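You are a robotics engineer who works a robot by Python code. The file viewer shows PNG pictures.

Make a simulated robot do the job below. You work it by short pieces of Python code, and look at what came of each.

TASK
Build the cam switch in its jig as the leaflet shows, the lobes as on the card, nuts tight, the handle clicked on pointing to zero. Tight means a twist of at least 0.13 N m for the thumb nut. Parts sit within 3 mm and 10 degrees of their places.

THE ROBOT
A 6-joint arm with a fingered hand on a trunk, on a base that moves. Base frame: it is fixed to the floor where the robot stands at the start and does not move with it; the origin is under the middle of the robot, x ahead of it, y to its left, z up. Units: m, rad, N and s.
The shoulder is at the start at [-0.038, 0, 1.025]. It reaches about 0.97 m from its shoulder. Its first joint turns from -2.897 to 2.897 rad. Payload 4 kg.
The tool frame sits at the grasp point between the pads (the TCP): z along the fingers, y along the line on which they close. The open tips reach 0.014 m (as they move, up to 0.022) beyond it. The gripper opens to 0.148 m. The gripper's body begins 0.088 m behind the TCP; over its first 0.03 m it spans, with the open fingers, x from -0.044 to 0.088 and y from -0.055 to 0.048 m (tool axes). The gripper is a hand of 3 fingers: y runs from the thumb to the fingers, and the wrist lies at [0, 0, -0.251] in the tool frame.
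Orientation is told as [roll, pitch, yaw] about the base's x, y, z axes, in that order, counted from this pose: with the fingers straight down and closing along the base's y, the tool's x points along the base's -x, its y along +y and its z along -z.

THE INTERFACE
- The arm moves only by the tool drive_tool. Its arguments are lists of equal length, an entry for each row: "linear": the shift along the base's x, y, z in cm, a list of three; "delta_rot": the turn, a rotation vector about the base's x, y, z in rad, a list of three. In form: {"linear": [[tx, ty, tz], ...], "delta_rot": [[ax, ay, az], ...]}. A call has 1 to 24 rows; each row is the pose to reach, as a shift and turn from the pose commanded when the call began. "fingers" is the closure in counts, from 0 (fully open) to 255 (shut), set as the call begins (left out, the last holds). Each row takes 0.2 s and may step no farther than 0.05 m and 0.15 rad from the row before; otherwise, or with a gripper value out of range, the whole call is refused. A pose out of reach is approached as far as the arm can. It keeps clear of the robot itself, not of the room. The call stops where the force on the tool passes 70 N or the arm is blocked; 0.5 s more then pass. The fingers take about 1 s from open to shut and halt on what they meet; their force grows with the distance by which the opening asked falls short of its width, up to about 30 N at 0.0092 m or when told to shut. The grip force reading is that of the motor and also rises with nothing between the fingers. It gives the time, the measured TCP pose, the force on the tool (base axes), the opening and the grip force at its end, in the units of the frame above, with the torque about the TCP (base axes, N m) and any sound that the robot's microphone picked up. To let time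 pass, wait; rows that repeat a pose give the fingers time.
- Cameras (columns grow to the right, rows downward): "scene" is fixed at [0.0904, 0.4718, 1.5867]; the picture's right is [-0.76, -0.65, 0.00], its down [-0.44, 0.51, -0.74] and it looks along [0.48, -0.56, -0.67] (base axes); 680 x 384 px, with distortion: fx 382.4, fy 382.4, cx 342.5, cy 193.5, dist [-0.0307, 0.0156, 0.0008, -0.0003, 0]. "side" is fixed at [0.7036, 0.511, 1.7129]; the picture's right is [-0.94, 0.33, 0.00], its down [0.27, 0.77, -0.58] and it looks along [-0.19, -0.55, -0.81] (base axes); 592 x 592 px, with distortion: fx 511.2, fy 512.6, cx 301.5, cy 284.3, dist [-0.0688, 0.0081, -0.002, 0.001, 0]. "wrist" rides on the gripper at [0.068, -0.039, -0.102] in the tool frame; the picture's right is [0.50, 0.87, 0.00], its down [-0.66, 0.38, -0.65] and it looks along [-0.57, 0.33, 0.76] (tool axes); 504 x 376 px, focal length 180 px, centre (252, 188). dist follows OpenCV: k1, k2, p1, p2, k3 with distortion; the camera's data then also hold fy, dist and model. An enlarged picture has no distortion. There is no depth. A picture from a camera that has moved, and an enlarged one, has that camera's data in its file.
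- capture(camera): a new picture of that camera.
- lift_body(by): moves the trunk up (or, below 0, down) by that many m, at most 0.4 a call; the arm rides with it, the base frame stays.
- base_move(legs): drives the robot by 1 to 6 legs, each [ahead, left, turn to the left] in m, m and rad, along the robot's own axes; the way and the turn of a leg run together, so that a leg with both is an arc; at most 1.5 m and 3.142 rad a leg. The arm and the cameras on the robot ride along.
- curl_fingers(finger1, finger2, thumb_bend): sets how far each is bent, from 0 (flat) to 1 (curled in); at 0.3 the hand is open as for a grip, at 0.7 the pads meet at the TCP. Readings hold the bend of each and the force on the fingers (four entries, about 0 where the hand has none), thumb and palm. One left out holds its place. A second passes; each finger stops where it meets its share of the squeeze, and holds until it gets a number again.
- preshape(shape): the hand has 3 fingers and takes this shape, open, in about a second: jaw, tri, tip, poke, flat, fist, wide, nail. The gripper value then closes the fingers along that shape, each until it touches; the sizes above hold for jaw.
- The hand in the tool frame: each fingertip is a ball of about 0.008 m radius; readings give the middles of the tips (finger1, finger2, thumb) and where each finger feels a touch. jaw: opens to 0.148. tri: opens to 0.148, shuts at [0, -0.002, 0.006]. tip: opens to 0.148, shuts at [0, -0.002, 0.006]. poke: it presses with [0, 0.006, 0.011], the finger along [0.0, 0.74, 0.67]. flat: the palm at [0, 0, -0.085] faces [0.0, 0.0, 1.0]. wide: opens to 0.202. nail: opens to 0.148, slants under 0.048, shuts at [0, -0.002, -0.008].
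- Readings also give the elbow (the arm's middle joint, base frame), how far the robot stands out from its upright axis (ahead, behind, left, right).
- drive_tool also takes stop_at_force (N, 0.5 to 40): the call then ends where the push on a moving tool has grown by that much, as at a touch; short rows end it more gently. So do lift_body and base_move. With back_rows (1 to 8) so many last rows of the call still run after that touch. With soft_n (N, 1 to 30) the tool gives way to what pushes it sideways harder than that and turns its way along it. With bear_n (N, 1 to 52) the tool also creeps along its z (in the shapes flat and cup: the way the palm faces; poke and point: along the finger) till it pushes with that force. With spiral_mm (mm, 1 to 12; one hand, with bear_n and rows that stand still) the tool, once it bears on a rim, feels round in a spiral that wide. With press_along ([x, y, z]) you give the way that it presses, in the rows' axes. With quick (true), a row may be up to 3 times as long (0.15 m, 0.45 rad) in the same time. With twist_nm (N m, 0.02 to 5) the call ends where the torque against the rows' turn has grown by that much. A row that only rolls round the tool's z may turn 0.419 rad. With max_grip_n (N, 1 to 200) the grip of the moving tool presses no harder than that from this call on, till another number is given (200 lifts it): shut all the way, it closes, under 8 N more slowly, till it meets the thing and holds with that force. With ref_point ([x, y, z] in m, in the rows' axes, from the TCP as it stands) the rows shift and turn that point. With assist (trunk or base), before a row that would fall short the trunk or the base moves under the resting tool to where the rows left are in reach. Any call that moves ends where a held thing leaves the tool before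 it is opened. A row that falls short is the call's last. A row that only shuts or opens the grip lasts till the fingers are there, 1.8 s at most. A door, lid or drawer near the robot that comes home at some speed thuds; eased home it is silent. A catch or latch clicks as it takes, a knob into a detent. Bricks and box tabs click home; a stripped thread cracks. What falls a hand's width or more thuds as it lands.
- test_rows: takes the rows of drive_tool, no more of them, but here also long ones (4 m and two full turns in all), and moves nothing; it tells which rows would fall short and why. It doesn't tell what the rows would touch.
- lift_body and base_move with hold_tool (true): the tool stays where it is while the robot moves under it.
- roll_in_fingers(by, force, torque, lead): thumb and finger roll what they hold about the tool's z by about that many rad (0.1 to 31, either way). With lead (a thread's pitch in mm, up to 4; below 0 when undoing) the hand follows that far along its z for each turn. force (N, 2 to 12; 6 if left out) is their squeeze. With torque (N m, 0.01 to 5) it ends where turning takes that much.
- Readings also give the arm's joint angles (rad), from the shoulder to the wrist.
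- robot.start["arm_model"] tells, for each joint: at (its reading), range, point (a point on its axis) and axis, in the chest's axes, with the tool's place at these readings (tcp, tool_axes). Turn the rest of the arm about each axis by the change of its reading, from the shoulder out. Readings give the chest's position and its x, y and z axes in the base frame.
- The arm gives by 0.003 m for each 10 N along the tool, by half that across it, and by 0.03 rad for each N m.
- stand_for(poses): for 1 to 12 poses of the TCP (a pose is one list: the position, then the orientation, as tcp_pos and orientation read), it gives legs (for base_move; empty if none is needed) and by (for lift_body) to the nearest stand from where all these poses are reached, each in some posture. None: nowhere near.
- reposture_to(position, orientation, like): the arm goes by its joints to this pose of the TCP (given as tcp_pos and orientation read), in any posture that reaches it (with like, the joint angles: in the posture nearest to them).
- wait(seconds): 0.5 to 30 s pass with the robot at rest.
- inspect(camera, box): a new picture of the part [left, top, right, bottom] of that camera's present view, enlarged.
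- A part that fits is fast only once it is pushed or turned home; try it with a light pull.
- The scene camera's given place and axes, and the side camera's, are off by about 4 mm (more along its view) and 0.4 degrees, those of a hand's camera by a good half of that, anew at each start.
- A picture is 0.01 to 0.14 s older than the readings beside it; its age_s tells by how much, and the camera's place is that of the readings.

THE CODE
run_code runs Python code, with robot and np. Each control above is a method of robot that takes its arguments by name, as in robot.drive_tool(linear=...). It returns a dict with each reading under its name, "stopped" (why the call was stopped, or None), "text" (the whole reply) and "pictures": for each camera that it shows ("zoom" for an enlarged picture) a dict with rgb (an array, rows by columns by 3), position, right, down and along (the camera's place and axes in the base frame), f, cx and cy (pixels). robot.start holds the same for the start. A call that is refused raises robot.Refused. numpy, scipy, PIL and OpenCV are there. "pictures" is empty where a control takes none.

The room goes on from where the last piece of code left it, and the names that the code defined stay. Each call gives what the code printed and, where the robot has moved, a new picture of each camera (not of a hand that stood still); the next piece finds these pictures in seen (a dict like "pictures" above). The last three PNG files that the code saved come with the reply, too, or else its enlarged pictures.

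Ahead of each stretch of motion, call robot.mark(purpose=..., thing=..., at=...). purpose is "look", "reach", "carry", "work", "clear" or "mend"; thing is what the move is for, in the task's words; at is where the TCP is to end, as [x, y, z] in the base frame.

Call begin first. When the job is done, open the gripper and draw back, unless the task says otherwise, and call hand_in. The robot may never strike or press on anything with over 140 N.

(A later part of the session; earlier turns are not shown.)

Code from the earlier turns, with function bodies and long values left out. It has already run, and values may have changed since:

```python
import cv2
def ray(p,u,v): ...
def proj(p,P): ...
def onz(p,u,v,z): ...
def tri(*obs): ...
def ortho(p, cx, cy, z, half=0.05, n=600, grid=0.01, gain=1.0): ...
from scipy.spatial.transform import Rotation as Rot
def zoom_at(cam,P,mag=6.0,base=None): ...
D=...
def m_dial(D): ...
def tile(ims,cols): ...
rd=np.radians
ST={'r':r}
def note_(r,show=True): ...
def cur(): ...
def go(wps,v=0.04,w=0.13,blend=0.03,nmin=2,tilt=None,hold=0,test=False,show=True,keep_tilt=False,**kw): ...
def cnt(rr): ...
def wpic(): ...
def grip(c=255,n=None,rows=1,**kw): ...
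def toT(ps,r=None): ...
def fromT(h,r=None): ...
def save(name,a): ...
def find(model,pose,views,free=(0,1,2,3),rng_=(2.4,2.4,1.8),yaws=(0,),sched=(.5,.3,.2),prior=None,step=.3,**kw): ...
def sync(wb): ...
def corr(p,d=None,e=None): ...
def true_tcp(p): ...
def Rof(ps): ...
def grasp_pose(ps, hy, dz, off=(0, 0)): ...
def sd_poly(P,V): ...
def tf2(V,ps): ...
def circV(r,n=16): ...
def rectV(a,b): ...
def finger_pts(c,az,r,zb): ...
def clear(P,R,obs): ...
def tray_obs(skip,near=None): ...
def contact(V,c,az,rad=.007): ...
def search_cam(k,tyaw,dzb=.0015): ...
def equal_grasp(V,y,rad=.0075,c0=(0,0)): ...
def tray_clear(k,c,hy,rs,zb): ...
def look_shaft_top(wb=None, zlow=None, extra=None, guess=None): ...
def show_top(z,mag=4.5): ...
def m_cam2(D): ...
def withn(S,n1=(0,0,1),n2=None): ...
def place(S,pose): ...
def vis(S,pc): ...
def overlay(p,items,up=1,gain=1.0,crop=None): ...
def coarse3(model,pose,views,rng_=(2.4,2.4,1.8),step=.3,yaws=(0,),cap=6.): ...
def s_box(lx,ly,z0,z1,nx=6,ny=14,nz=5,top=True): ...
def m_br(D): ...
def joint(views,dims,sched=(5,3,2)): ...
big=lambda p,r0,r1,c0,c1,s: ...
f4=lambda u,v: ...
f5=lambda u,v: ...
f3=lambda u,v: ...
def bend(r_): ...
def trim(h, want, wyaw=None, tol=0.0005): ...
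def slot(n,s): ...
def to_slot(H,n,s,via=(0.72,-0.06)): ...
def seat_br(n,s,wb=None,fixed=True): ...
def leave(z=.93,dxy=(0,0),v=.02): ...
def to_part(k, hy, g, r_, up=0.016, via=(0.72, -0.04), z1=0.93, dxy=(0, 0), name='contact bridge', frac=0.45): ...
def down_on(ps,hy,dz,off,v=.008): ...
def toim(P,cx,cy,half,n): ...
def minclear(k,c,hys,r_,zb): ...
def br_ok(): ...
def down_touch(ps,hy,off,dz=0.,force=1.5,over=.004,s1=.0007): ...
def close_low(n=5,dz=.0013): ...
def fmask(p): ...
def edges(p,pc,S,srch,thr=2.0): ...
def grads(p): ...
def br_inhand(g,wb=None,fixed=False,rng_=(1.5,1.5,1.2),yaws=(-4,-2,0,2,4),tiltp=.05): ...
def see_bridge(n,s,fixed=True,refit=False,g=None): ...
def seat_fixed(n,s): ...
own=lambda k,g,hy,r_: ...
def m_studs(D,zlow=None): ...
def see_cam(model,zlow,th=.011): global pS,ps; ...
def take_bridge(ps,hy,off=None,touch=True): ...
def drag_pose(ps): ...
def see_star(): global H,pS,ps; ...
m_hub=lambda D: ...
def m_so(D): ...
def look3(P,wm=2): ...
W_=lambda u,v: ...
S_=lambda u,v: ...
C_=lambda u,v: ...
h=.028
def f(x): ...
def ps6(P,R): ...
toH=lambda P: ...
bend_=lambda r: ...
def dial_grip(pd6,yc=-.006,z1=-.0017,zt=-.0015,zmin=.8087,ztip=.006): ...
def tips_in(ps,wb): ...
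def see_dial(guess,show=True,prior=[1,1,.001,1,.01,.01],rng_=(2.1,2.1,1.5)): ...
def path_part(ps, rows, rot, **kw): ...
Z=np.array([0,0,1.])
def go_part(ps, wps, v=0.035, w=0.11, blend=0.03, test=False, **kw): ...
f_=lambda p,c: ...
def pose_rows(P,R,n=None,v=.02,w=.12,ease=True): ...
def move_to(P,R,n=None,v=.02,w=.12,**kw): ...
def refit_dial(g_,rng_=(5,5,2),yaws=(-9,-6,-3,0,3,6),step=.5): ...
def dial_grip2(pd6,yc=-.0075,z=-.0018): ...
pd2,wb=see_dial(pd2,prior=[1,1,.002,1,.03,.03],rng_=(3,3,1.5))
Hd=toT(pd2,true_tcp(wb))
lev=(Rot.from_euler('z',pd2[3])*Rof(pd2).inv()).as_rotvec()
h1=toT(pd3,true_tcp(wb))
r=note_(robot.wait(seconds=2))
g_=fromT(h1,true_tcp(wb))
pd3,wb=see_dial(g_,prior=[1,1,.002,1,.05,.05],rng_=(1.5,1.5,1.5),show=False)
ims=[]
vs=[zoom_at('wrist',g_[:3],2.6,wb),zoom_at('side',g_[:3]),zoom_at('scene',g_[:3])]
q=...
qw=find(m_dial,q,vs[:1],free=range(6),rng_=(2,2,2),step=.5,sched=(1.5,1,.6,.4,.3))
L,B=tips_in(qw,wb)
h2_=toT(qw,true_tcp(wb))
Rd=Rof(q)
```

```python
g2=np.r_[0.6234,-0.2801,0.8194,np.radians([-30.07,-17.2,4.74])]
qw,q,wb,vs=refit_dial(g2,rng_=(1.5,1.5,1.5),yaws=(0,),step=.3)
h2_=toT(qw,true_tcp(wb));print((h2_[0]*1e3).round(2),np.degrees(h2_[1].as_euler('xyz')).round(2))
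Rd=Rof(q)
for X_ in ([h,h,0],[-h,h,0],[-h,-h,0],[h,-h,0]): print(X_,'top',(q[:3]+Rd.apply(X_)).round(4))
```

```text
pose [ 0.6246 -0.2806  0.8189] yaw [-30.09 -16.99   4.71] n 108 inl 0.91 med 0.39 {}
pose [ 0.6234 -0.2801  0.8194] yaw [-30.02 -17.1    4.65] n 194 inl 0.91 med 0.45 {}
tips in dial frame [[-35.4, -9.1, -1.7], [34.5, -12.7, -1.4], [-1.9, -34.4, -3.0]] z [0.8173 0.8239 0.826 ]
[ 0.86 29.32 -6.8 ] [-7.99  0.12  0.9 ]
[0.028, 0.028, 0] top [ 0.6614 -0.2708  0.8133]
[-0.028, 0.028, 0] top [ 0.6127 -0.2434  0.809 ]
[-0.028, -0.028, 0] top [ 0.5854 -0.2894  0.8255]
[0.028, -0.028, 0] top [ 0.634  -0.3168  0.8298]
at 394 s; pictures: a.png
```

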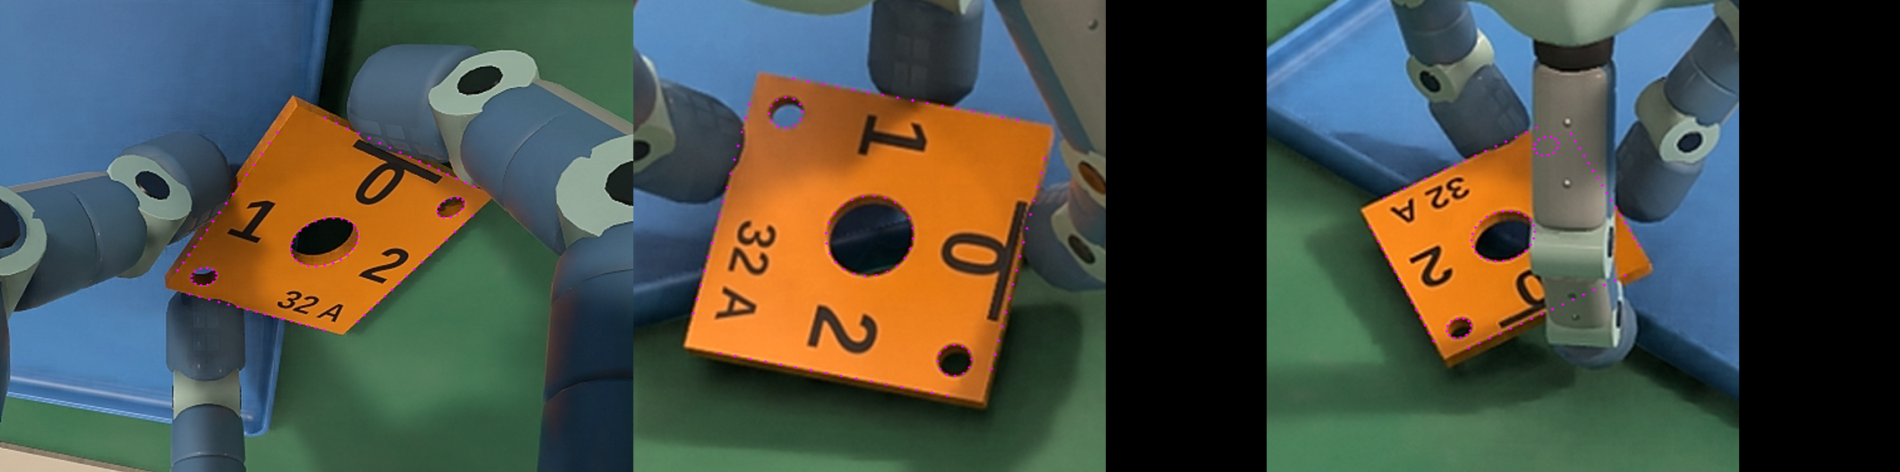

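```python
r=grip(255,8,rows=3);print(r['bend'],r['shape'])
g2=qw.copy();g2[4]=rd(-13);g2[5]=rd(2.5);g2[2]+=.001
qw,q,wb,vs=refit_dial(g2,rng_=(3,3,2),yaws=(-3,0,3),step=.5)
h2_=toT(qw,true_tcp(wb));print((h2_[0]*1e3).round(2),np.degrees(h2_[1].as_euler('xyz')).round(2))
```

```text
t 395.0 tcp [0.608, -0.3033, 0.8307] rpy [ -9.05  -4.7  -30.37] F [-0.3, 0.3, -0.6] M [0.02, 0.02, 0.01] w 0.0278 gf 8.3 ff [7.8, 7.8, 0.0, 0.0, 1.4, 0.0] 
  tips [[0.0321, 0.0159, 0.0048], [-0.0317, 0.0157, 0.0063], [-0.0002, -0.0011, 0.0021]] q [0.01, 0.541, 0.0, 2.149, -0.508, 0.37, -0.562] STOP: None
  >> mean force: [0.24, -0.03, 0.21] | touch: [[0.0275, 0.0157, 0.0059], [-0.0278, 0.0154, 0.0063], [0.0, 0.0044, 0.0038]] | joints allow a turn about the tool's z of: [3.491, -2.443]
[0.55, 0.55, 0.73] tip
pose [ 0.6255 -0.2818  0.8157] yaw [-27.84 -13.52   1.14] n 55 inl 0.67 med 1.04 {}
pose [ 0.6249 -0.2806  0.8172] yaw [-28.89 -15.69   1.93] n 108 inl 0.63 med 1.49 {}
tips in dial frame [[-34.6, -12.0, 5.3], [29.1, -15.2, 2.4], [-3.1, -30.7, 6.4]] z [0.8203 0.824  0.8282]
[  1.93  29.27 -10.13] [-3.26 -1.09  2.89]
at 395 s; pictures: scene, wrist, side, a.png
```

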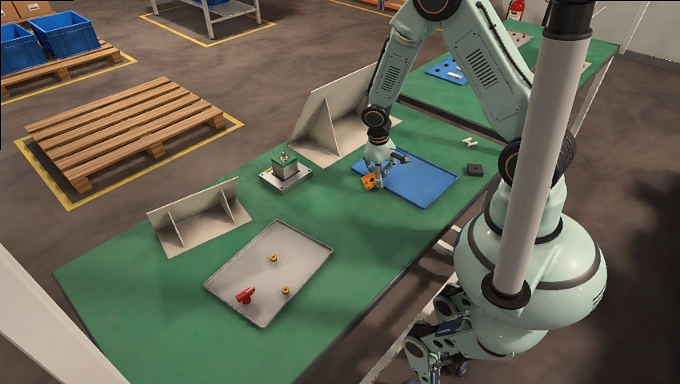

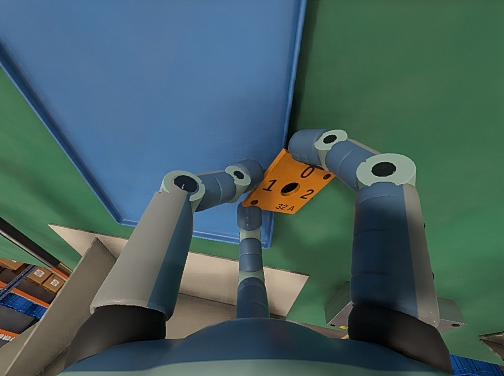

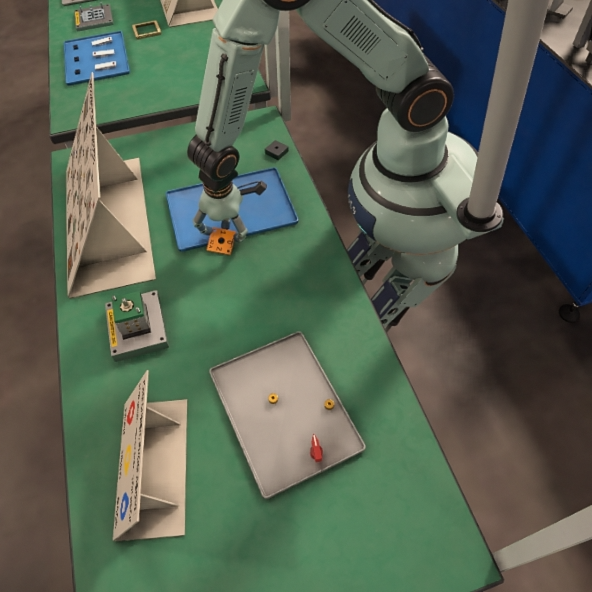

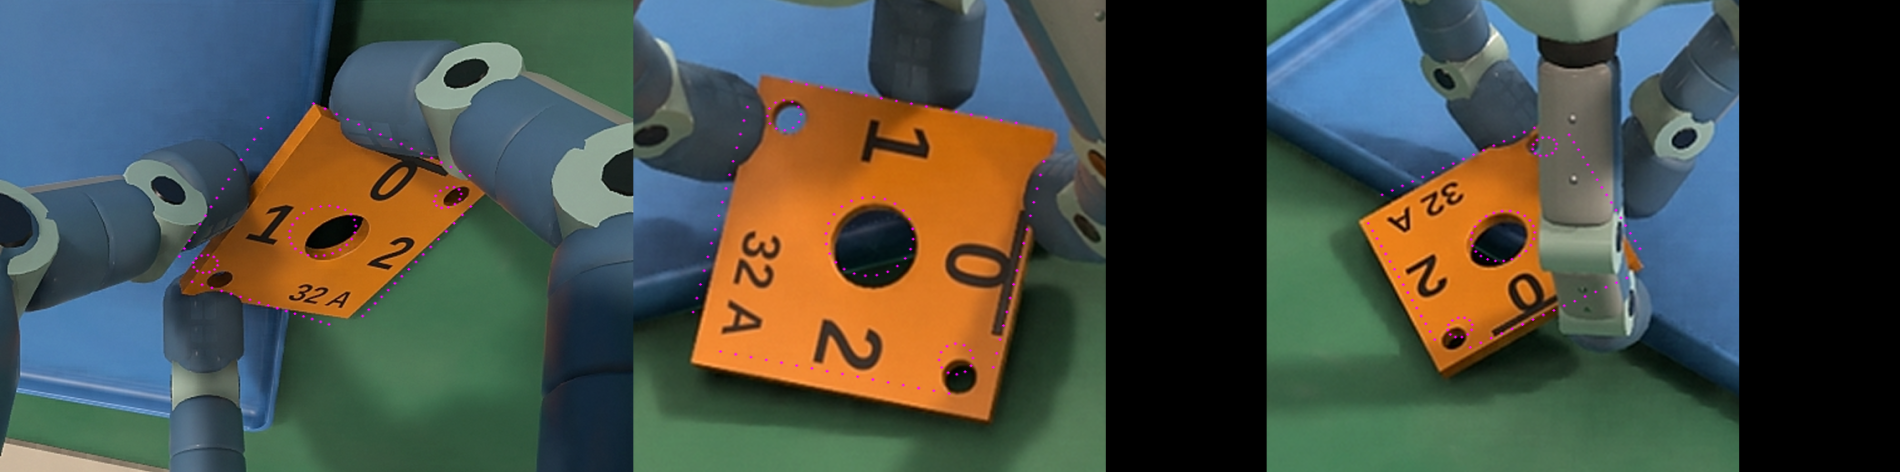

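```python
def score(model,ps,vs):
    n=0
    for v in vs:
        S=place(model(D),ps);e,nn,ok=edges(v,corr(v),S,3);res=((proj(corr(v),S[:,:3])-e)*nn).sum(1);n+=((abs(res)<.8)&ok).sum()
    return n
def best_fit(model,guesses,vs,**kw):
    R=[find(model,g,vs,free=range(6),verbose=False,**kw) for g in guesses];sc=[score(model,q,vs) for q in R];print(sc);q=R[int(np.argmax(sc))];print(q[:3].round(4),np.degrees(q[3:]).round(2));return q
wb=wpic();P=np.array([.625,-.278,.816]);vs=[zoom_at('wrist',P,2.6,wb),zoom_at('side',P),zoom_at('scene',P)]
G=[np.r_[P,rd(-31),rd(tx),rd((tx+10)*-.55)] for tx in (-20,-24,-28)]
q=best_fit(m_dial,G,vs[1:],rng_=(3,3,3),step=.5,sched=(1.5,1,.6,.4,.3))
qw=best_fit(m_dial,[q],vs[:1],rng_=(2,2,2),step=.5,sched=(1,.6,.4,.3))
L,B=tips_in(qw,wb);print(L.round(1).tolist());h2_=toT(qw,true_tcp(wb));print((h2_[0]*1e3).round(2),np.degrees(h2_[1].as_euler('xyz')).round(2))
Rd=Rof(q)
for X_ in ([h,h,0],[-h,h,0],[-h,-h,0],[h,-h,0]): print(X_,'top',(q[:3]+Rd.apply(X_)).round(4))
save('a.png',tile([overlay(vs[0],[place(m_dial(D),qw)],1.5,1.2)]+[overlay(p_,[place(m_dial(D),q)],2.5,1.2,564) for p_ in vs[1:]],3))
vt=[zoom_at('side',[.70,-.29,.812],4),zoom_at('scene',[.70,-.29,.812],4)]
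save('b.png',tile([cv2.resize(v_['rgb'],None,fx=1.4,fy=1.4) for v_ in vt],2))
```

```text
[np.int64(179), np.int64(179), np.int64(179)]
[ 0.6248 -0.2779  0.8174] [-30.93 -23.53   8.78]
[np.int64(96)]
[ 0.626  -0.2782  0.8171] [-31.11 -23.64   9.01]
[[-32.8, -16.6, -1.4], [31.0, -16.7, -2.7], [-0.6, -33.8, -3.3]]
[ 0.66 32.35 -8.15] [-15.9    0.25   0.19]
[0.028, 0.028, 0] top [ 0.6625 -0.2702  0.8078]
[-0.028, 0.028, 0] top [ 0.6141 -0.2423  0.8035]
[-0.028, -0.028, 0] top [ 0.5872 -0.2855  0.8269]
[0.028, -0.028, 0] top [ 0.6355 -0.3134  0.8312]
at 395 s; pictures: a.png, b.png
```

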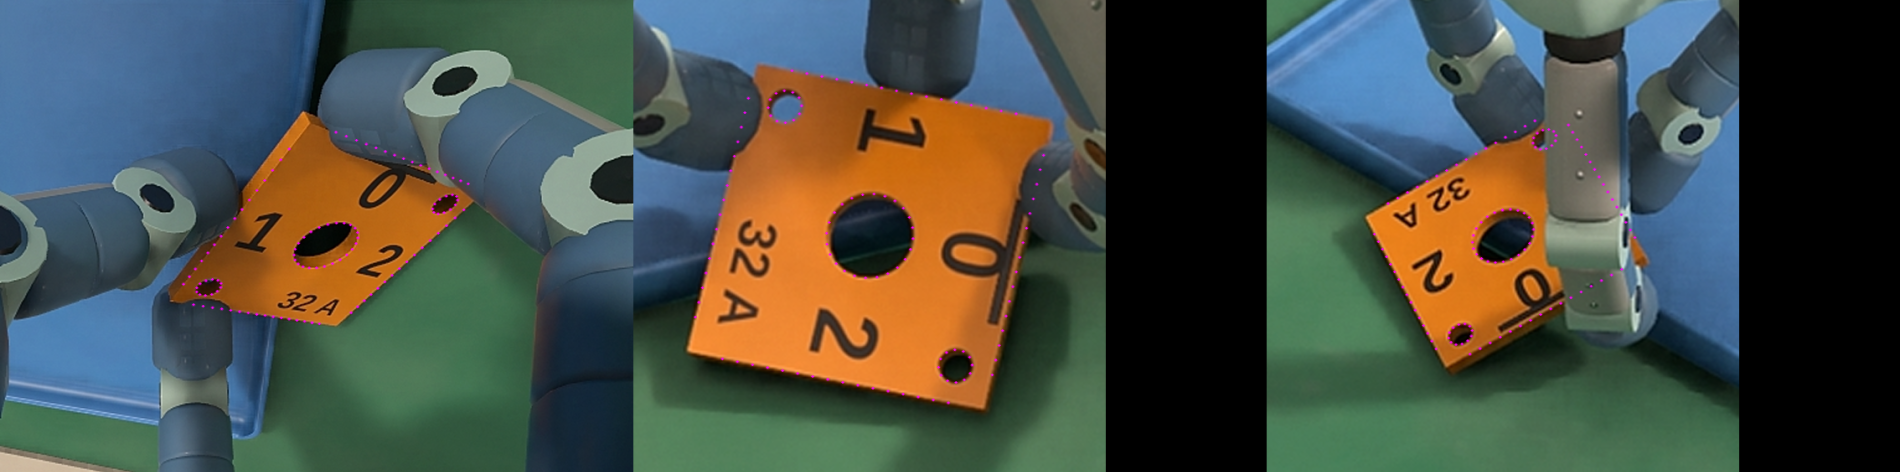

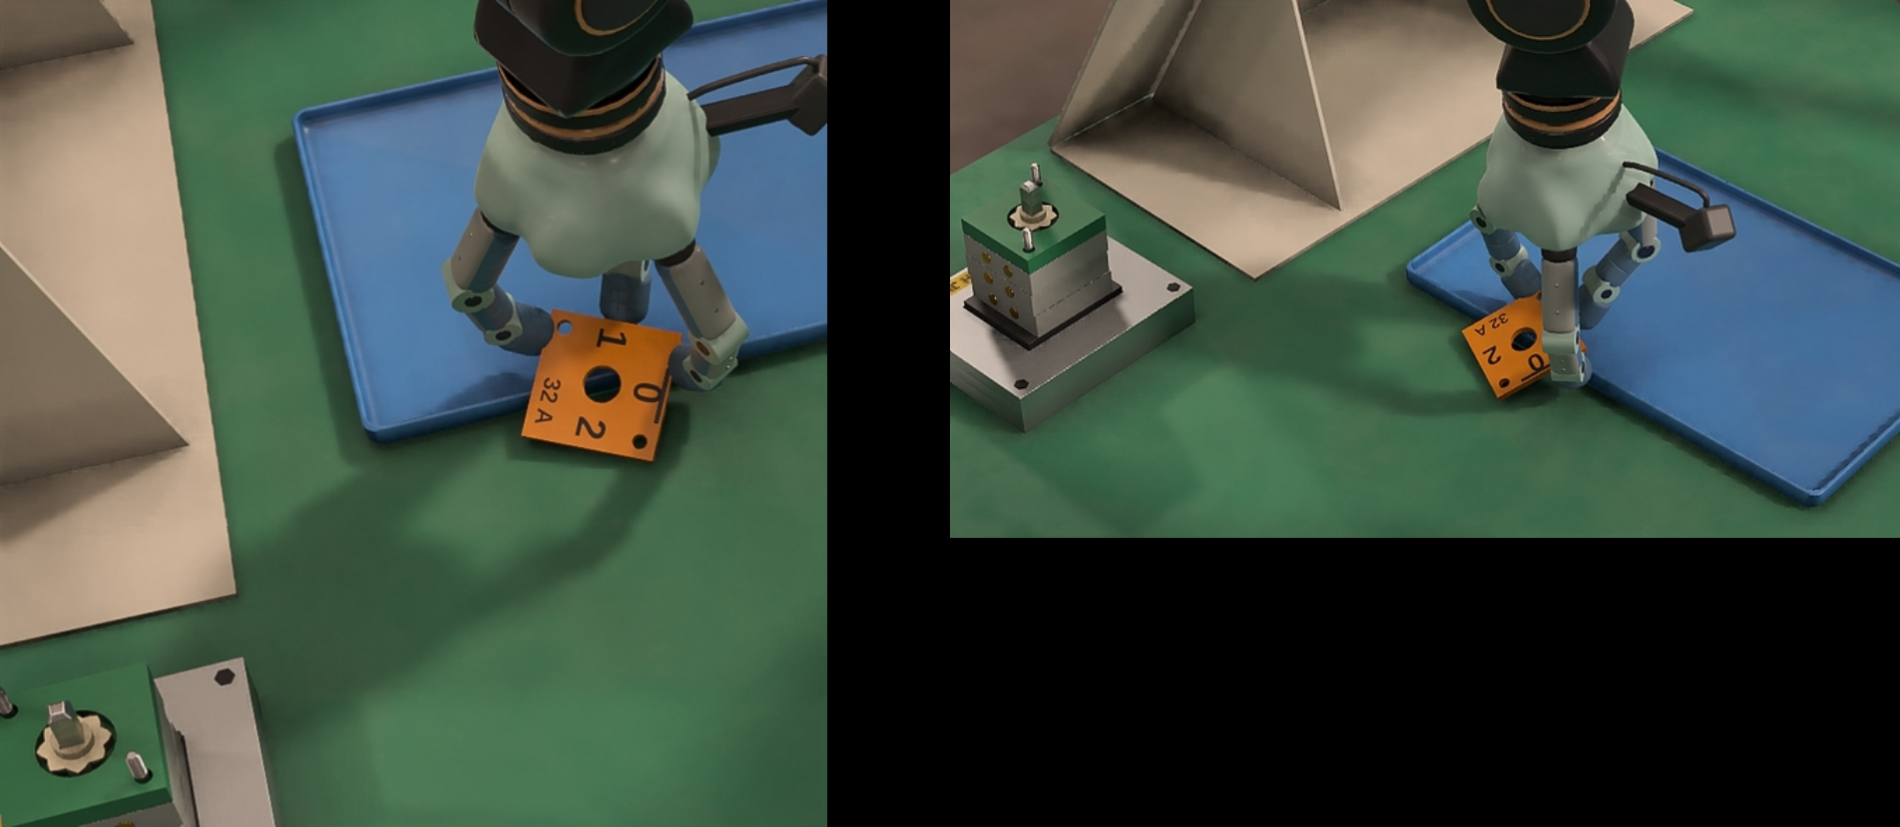

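```python
o1=ortho(corr(vt[0]),.68,-.30,.8125,half=.05,n=800,gain=1.3);o2=ortho(corr(vt[1]),.68,-.30,.8125,half=.05,n=800,gain=1.3)
save('a.png',tile([o1,o2],2))
```

```text
at 395 s; pictures: a.png
```

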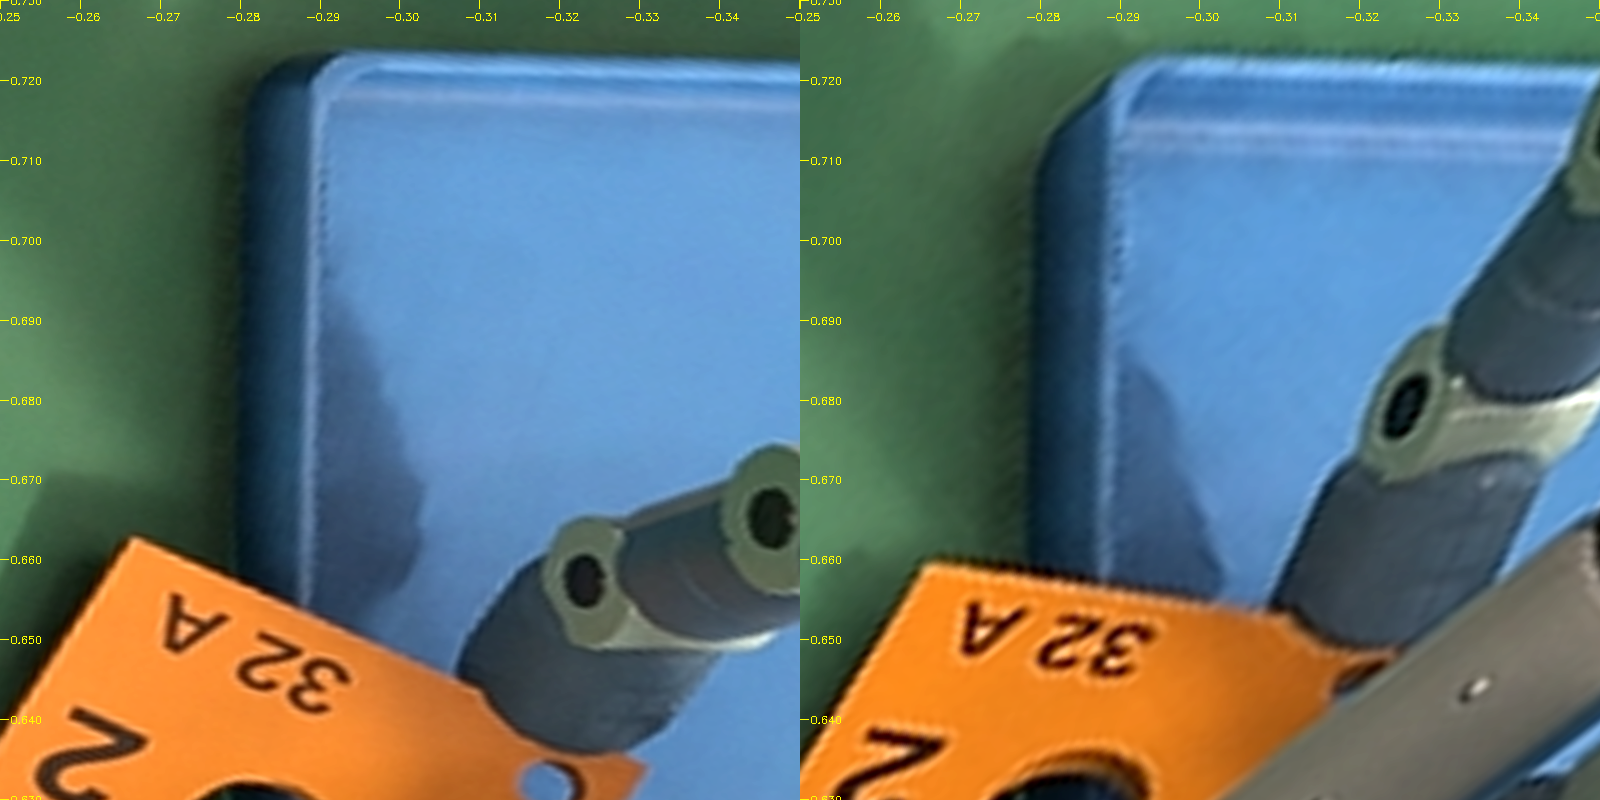

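```python
A_=lambda u,v:(corr(vt[0]),u/1.397,v/1.397)
B_=lambda u,v:(corr(vt[1]),(u-950)/1.397,v/1.397)
print('base corner',tri(A_(236,594),B_(1255,277)))
print('gusset tip',tri(A_(188,443),B_(1340,209)))
print('base edge',onz(*A_(152,0),.803))
gt=tri(A_(188,443),B_(1340,209))[0]
# slope of the gusset's edge: it lies in the plane y ~ const
for ob in (A_(0,243),B_(1293,0)):
    o_,d_=ray(*ob);t=(gt[1]-.002-o_[1])/d_[1];print(o_+d_*t)
```

```text
base corner (array([ 0.78897554, -0.23208392,  0.80355889]), [0.0005099617296151263, 0.0005099617296151665])
gusset tip (array([ 0.79414379, -0.31463216,  0.8052232 ]), [0.0001018293950341534, 0.00010182939503433466])
base edge [ 0.76593283 -0.5944756   0.803     ]
[ 0.83181927 -0.31663216  0.93662089]
[ 0.83124396 -0.31663216  0.93669274]
at 395 s; pictures: none, as the robot has not moved
```

```python
sync(wb);Hd=toT(qw,true_tcp(wb))
TC=np.array([.7098,-.302])
lev=(Rot.from_euler('z',qw[3])*Rof(qw).inv()).as_rotvec();dy=rd(-1.5)-qw[3];S=np.r_[TC-q[:2],0];print(S,np.degrees(lev),np.degrees(dy))
sm=lambda t:np.clip(t,0,1)**2*(3-2*np.clip(t,0,1))
N=20;rows=[(S*sm((i-3)/(N-3))+Z*.011*sm(i/6),.85*sm(i/8),sm((i-3)/(N-5))) for i in range(1,N+1)]
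p,_=cur();a=p-qw[:3];L=[];Rr=[]
for d,ul,uy in rows:
    R=Rot.from_euler('z',dy*uy)*Rot.from_rotvec(lev*ul);L.append(((d+R.apply(a)-a)*100).tolist());Rr.append(R.as_rotvec().tolist())
t_=robot.test_rows(linear=L,delta_rot=Rr)['text'];print(t_)
if t_.startswith('every row'):
    robot.mark(purpose='mend',thing='dial plate',at=[float(TC[0]),float(TC[1]-.03),0.82])
    r=path_part(qw,rows,(lev,dy))
    wb=wpic();g_=fromT(Hd,true_tcp(wb));P=g_[:3];vs=[zoom_at('wrist',P,2.6,wb),zoom_at('side',P),zoom_at('scene',P)]
    G=[np.r_[P-[0,0,.00028*k],g_[3],g_[4]-rd(k),g_[5]] for k in (0,5,10,20)]
    q=best_fit(m_dial,G,vs[1:],rng_=(3,3,3),step=.5,sched=(1.5,1,.6,.4,.3))
    qw=best_fit(m_dial,[q],vs[:1],rng_=(2,2,2),step=.5,sched=(1,.6,.4,.3))
    L,B=tips_in(qw,wb);print(L.round(1).tolist(),B[:,2]);h2_=toT(qw,true_tcp(wb));print((h2_[0]*1e3).round(2),np.degrees(h2_[1].as_euler('xyz')).round(2))
    save('a.png',tile([overlay(vs[0],[place(m_dial(D),qw)],1.5,1.2)]+[overlay(p_,[place(m_dial(D),q)],2.5,1.2,564) for p_ in vs[1:]],3))
```

```text
[ 0.0849612  -0.02414497  0.        ] [ 2.36411597e+01 -9.00832511e+00  6.41308126e-15] 29.6138634929389
every row is in reach
fingertips at the last pose, as now bent (base frame): [[0.675, -0.318, 0.827], [0.739, -0.321, 0.827], [0.707, -0.336, 0.827]]
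t 399.5 tcp [0.7063, -0.3349, 0.8295] rpy [11.63 -0.97 -1.66] F [0.2, -0.1, 0.1] M [0.03, -0.01, -0.03] w 0.0264 gf 7.9 ff [7.8, 7.9, 0.0, 0.1, 1.5, 0.0] 
  tips [[0.0317, 0.0155, 0.0058], [-0.0324, 0.0141, 0.0057], [0.0, -0.0012, 0.0027]] q [0.257, 0.702, 0.0, 1.761, 0.414, 0.62, -2.142] STOP: None
  >> touch: [[0.0277, 0.0154, 0.0062], [-0.0278, 0.0142, 0.006], [-0.0002, 0.0063, 0.0034]] | joints allow a turn about the tool's z of: [5.061, -0.873]
[np.int64(91), np.int64(204), np.int64(204), np.int64(136)]
[ 0.7082 -0.3026  0.8243] [ -2.69 -14.74  -0.25]
[np.int64(95)]
[ 0.7085 -0.3034  0.825 ] [ -2.84 -14.68  -0.26]
[[-31.9, -17.5, -2.1], [32.2, -17.6, -2.4], [0.0, -33.2, -6.6]] [0.82682342 0.8276864  0.82699956]
[  0.55  31.53 -11.52] [-26.33  -0.24  -0.99]
at 399 s; pictures: scene, wrist, side, a.png
```

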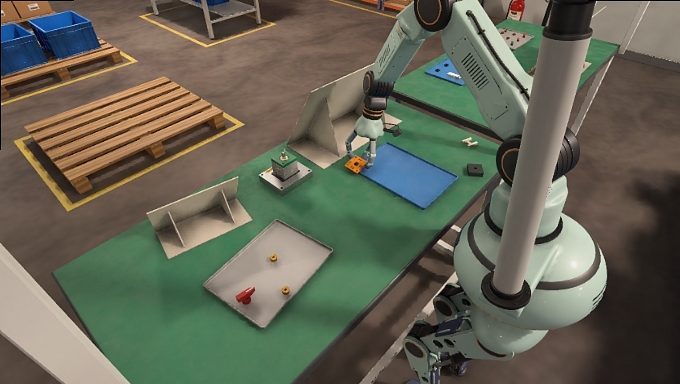

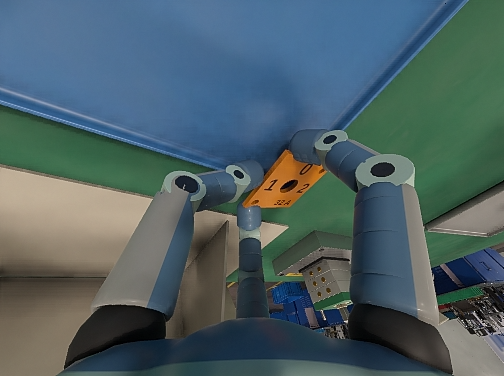

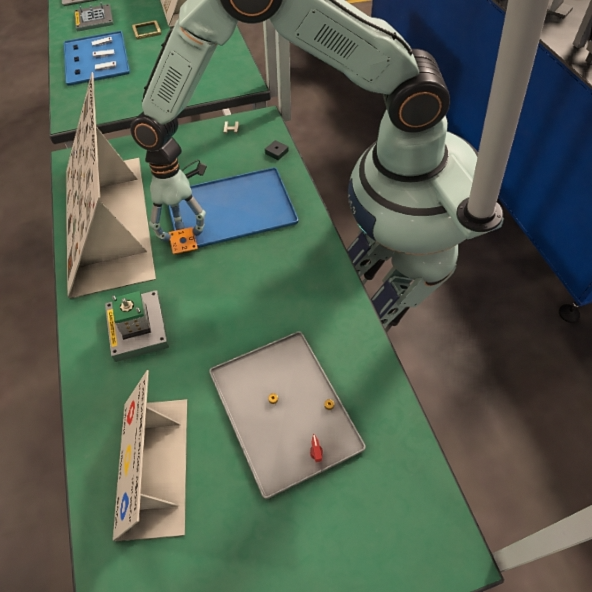

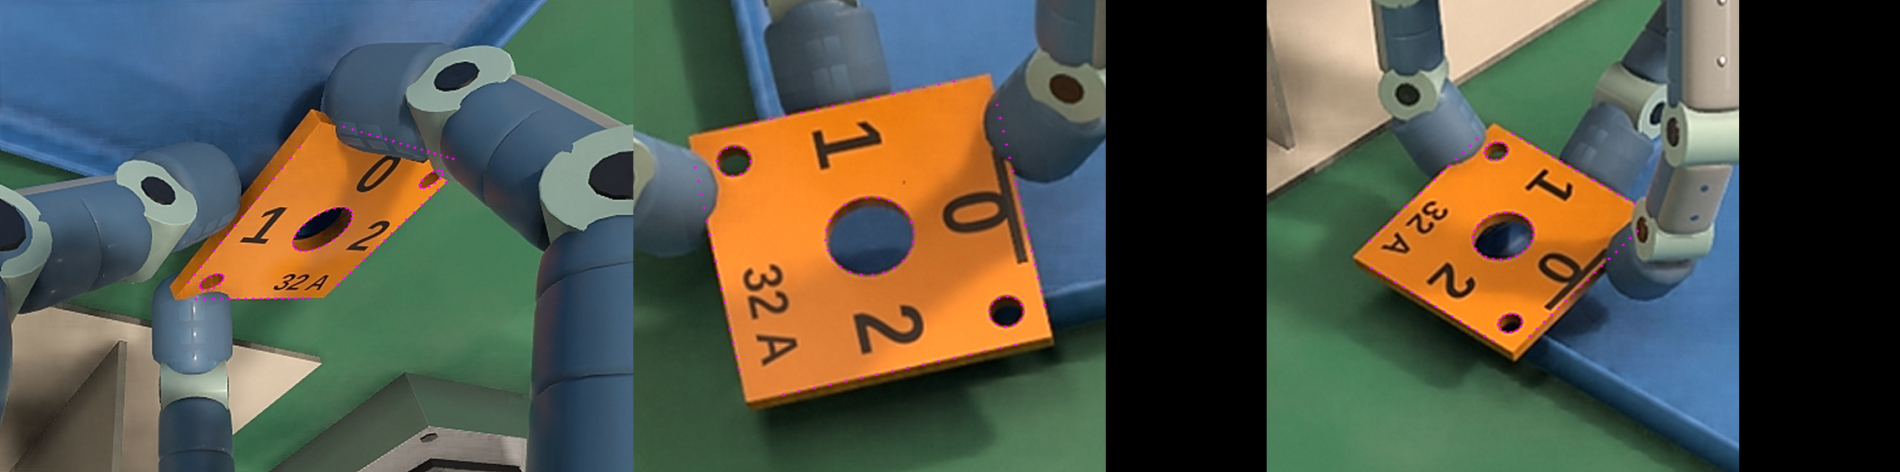

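```python
zs=[.003,.005,.007,.0085,.010,.011,.012,.0128]
r=note_(robot.drive_tool(linear=[[0,0,-z*100] for z in zs],delta_rot=[[0,0,0]]*len(zs),stop_at_force=3))
def relook(G):
    global q,qw,wb,vs
    wb=wpic();P=G[0][:3];vs=[zoom_at('wrist',P,2.6,wb),zoom_at('side',P),zoom_at('scene',P)]
    q=best_fit(m_dial,G,vs[1:],rng_=(3,3,3),step=.5,sched=(1.5,1,.6,.4,.3))
    qw=best_fit(m_dial,[q],vs[:1],rng_=(2.5,2.5,2),step=.5,sched=(1,.6,.4,.3))
    L,B=tips_in(qw,wb);print(L.round(1).tolist(),B[:,2].round(4));h2_=toT(qw,true_tcp(wb));print((h2_[0]*1e3).round(2),np.degrees(h2_[1].as_euler('xyz')).round(2));sync(wb)
    save('a.png',tile([overlay(vs[0],[place(m_dial(D),qw)],1.5,1.2)]+[overlay(p_,[place(m_dial(D),q)],2.5,1.2,564) for p_ in vs[1:]],3))
relook([np.r_[.7082,-.302,.8168+k*.0002,q[3],-rd(k),0] for k in (0,5)])
```

```text
t 401.4 tcp [0.7058, -0.3351, 0.8159] rpy [11.63 -0.97 -1.66] F [-0.2, 0.0, 0.5] M [-0.01, 0.05, -0.02] w 0.0275 gf 7.8 ff [9.1, 8.4, 0.0, 0.0, 1.0, 0.0] 
  tips [[0.0319, 0.0167, 0.0056], [-0.0324, 0.0141, 0.0057], [0.0, -0.0012, 0.0027]] q [0.257, 0.728, 0.0, 1.756, 0.428, 0.6, -2.155] STOP: None
  >> touch: [[0.0271, 0.0175, 0.0065], [-0.0277, 0.014, 0.0062], [0.0001, 0.0057, 0.0042]] | joints allow a turn about the tool's z of: [5.061, -0.873]
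[np.int64(207), np.int64(207)]
[ 0.7082 -0.3023  0.8164] [-2.92 -1.88 -0.28]
[np.int64(98)]
[ 0.7077 -0.3028  0.8161] [-3.03 -1.62 -0.32]
[[-32.6, -17.0, -2.4], [31.7, -18.0, -2.4], [-0.3, -34.3, -3.4]] [0.814  0.8144 0.8137]
[ 1.12 32.93 -7.34] [-13.32   0.24  -1.42]
at 401 s; pictures: scene, wrist, side, a.png
```

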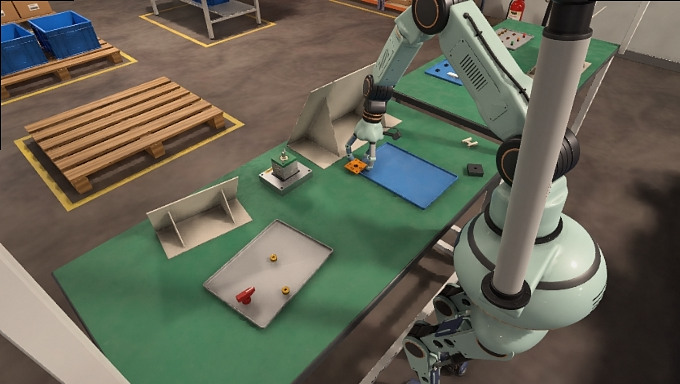

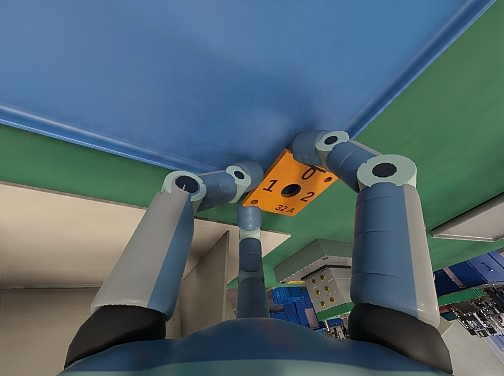

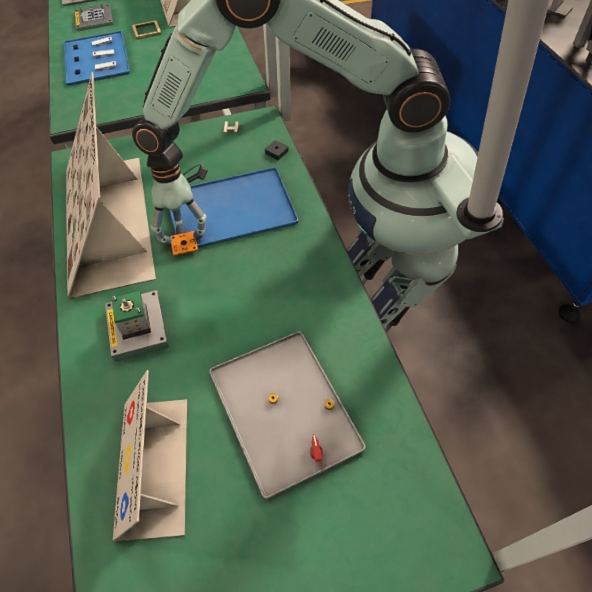

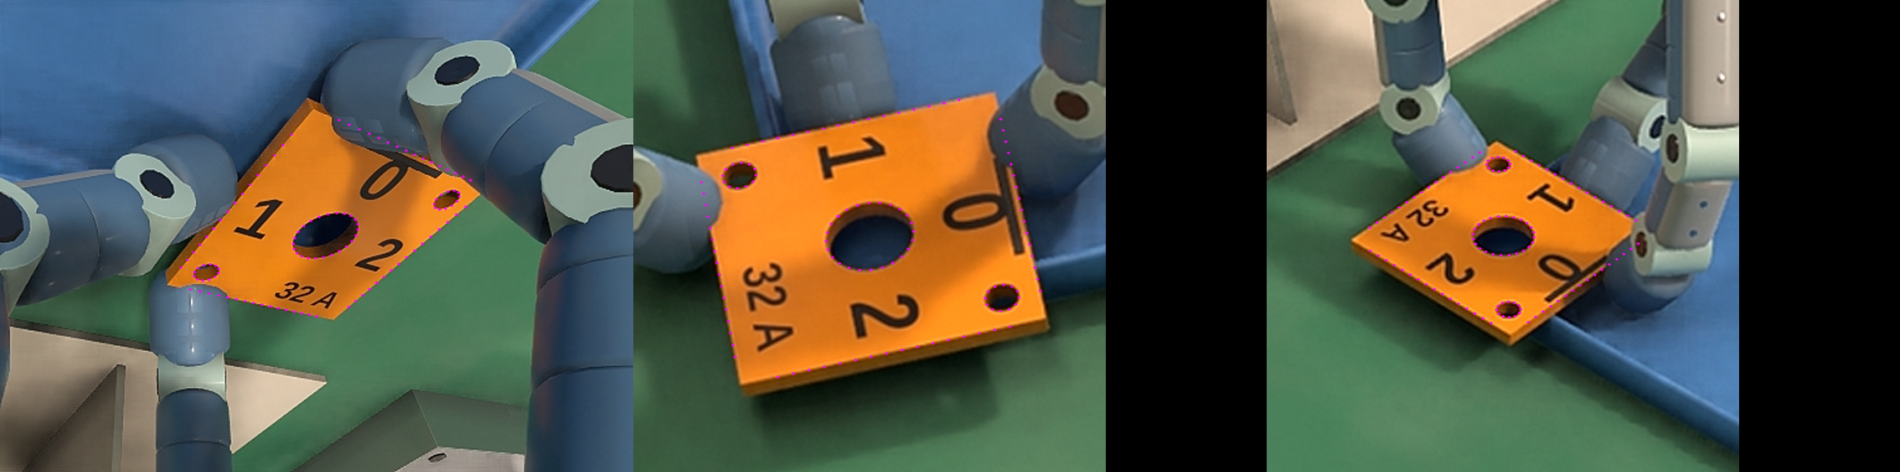

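```python
r=note_(robot.curl_fingers(finger1=bend_(.043),finger2=bend_(.043),thumb_bend=.726))
p,o=cur();Rt=Rot.from_euler('xyz',o);rv=(Rot.from_euler('z',o[2])*Rt.inv()).as_rotvec()
pts=[([0,-.0012,.001],0),([0,-.002,.005],.2),([0,-.002,.012],.6),([0,-.001,.019],.9),([0,0,.023],1)]
r=note_(robot.drive_tool(linear=[(np.array(d)*100).tolist() for d,u in pts],delta_rot=[(rv*u).tolist() for d,u in pts]))
relook([np.r_[.7082,-.302,.8162,q[3],0,0]])
```

```text
t 402.7 tcp [0.7058, -0.3354, 0.8157] rpy [11.52 -0.97 -1.66] F [0.0, -0.8, 1.1] M [0.01, -0.01, -0.01] w 0.0283 gf 1.1 ff [0.0, 0.0, 0.0, 0.0, 1.4, 0.1] 
  tips [[0.0377, 0.0198, 0.0057], [-0.0385, 0.0175, 0.0065], [0.0006, -0.0021, 0.0028]] q [0.257, 0.728, 0.0, 1.756, 0.428, 0.599, -2.155] STOP: None
  >> mean force: [0.02, 0.44, 2.29] | touch: [-, -, [0.0049, -0.0021, 0.0121]]
t 404.0 tcp [0.7062, -0.3367, 0.8387] rpy [ 0.46 -0.17 -1.66] F [-0.2, 0.4, -0.1] M [0.0, -0.01, 0.01] w 0.0303 gf 0.0 ff [0.1, 0.1, 0.0, 0.0, 0.1, 0.1] 
  tips [[0.037, 0.0205, 0.0064], [-0.0366, 0.0211, 0.0062], [0.0003, -0.0048, 0.0038]] q [0.164, 0.66, 0.0, 1.785, 0.054, 0.564, -1.747] STOP: None
  >> joints allow a turn about the tool's z of: [4.712, -1.222]
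[np.int64(214)]
[ 0.7081 -0.3005  0.816 ] [-2.57 -0.05 -0.18]
[np.int64(97)]
[ 0.7087 -0.3011  0.8158] [-2.72  0.2  -0.33]
[[-37.3, -15.9, 17.2], [36.2, -14.0, 17.1], [-0.2, -40.6, 19.5]] [0.8326 0.833  0.8351]
[  0.66  35.67 -23.5 ] [-0.23 -0.17 -0.99]
at 404 s; pictures: scene, wrist, side, a.png
```

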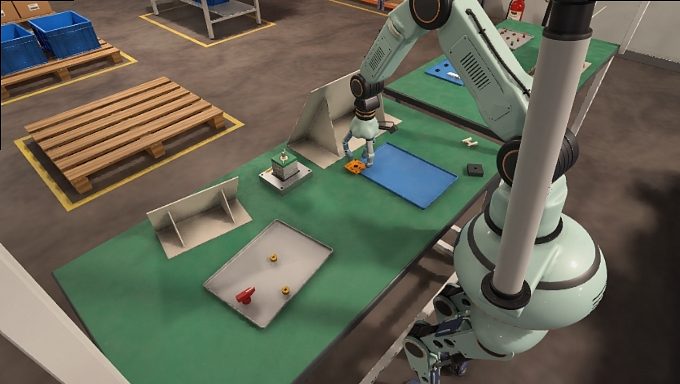

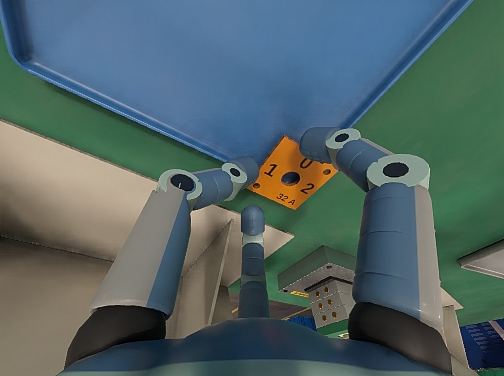

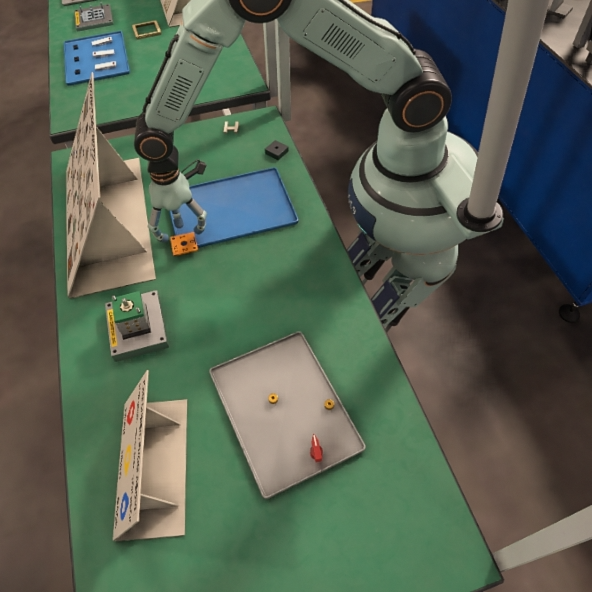

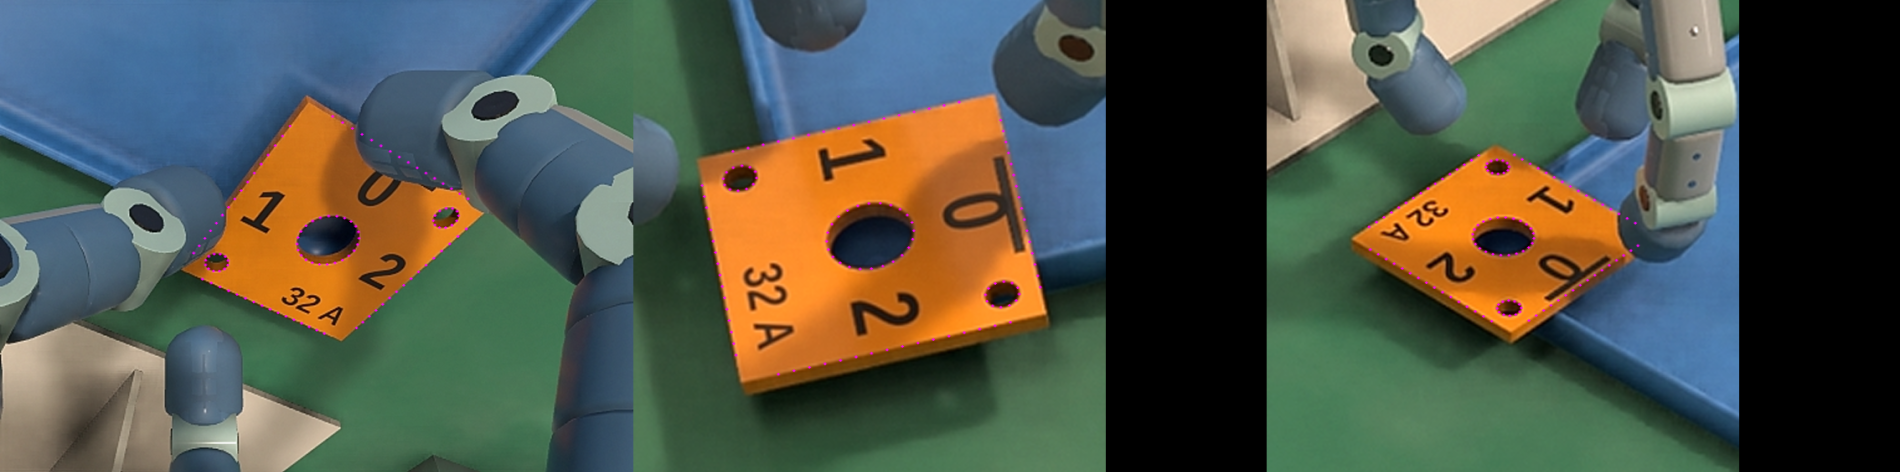

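```python
pdl=qw.copy();pdl[4:]=0;hy=pdl[3]-rd(45);off=np.array([0,.006])
g=grasp_pose(pdl,hy,.002,off);print(g)
robot.mark(purpose='mend',thing='dial plate',at=[float(x) for x in g[:3]])
r=go([[g[0],g[1],g[2]+.014,hy]],v=.02,w=.13,fingers=cnt(.0445),hold=1)
relook([np.r_[q[:4],0,0]])
```

```text
[ 0.70429611 -0.30509812  0.81975912 -0.83284923]
t 406.3 tcp [0.7039, -0.3044, 0.8341] rpy [  0.11   0.34 -47.56] F [0.5, 0.2, -0.2] M [-0.05, -0.01, -0.04] w 0.0728 gf 0.2 ff [0.1, 0.0, 0.0, 0.0, 0.0, 0.1] 
  tips [[0.0388, 0.0224, 0.0067], [-0.0376, 0.0222, 0.0059], [0.0004, -0.0445, 0.0064]] q [0.101, 0.661, 0.0, 1.803, 0.035, 0.55, -0.867] STOP: None
  >> joints allow a turn about the tool's z of: [3.84, -2.094]
[np.int64(171)]
[ 0.7082 -0.3005  0.8159] [-2.66  0.12 -0.24]
[np.int64(112)]
[ 0.7083 -0.3016  0.8156] [-2.62  0.19 -0.27]
[[-14.6, 39.6, 11.8], [39.2, -14.6, 12.0], [-34.8, -34.8, 12.1]] [0.8275 0.8277 0.8274]
[ -0.32   4.78 -18.28] [-0.18 -0.52 45.04]
at 406 s; pictures: scene, wrist, side, a.png
```

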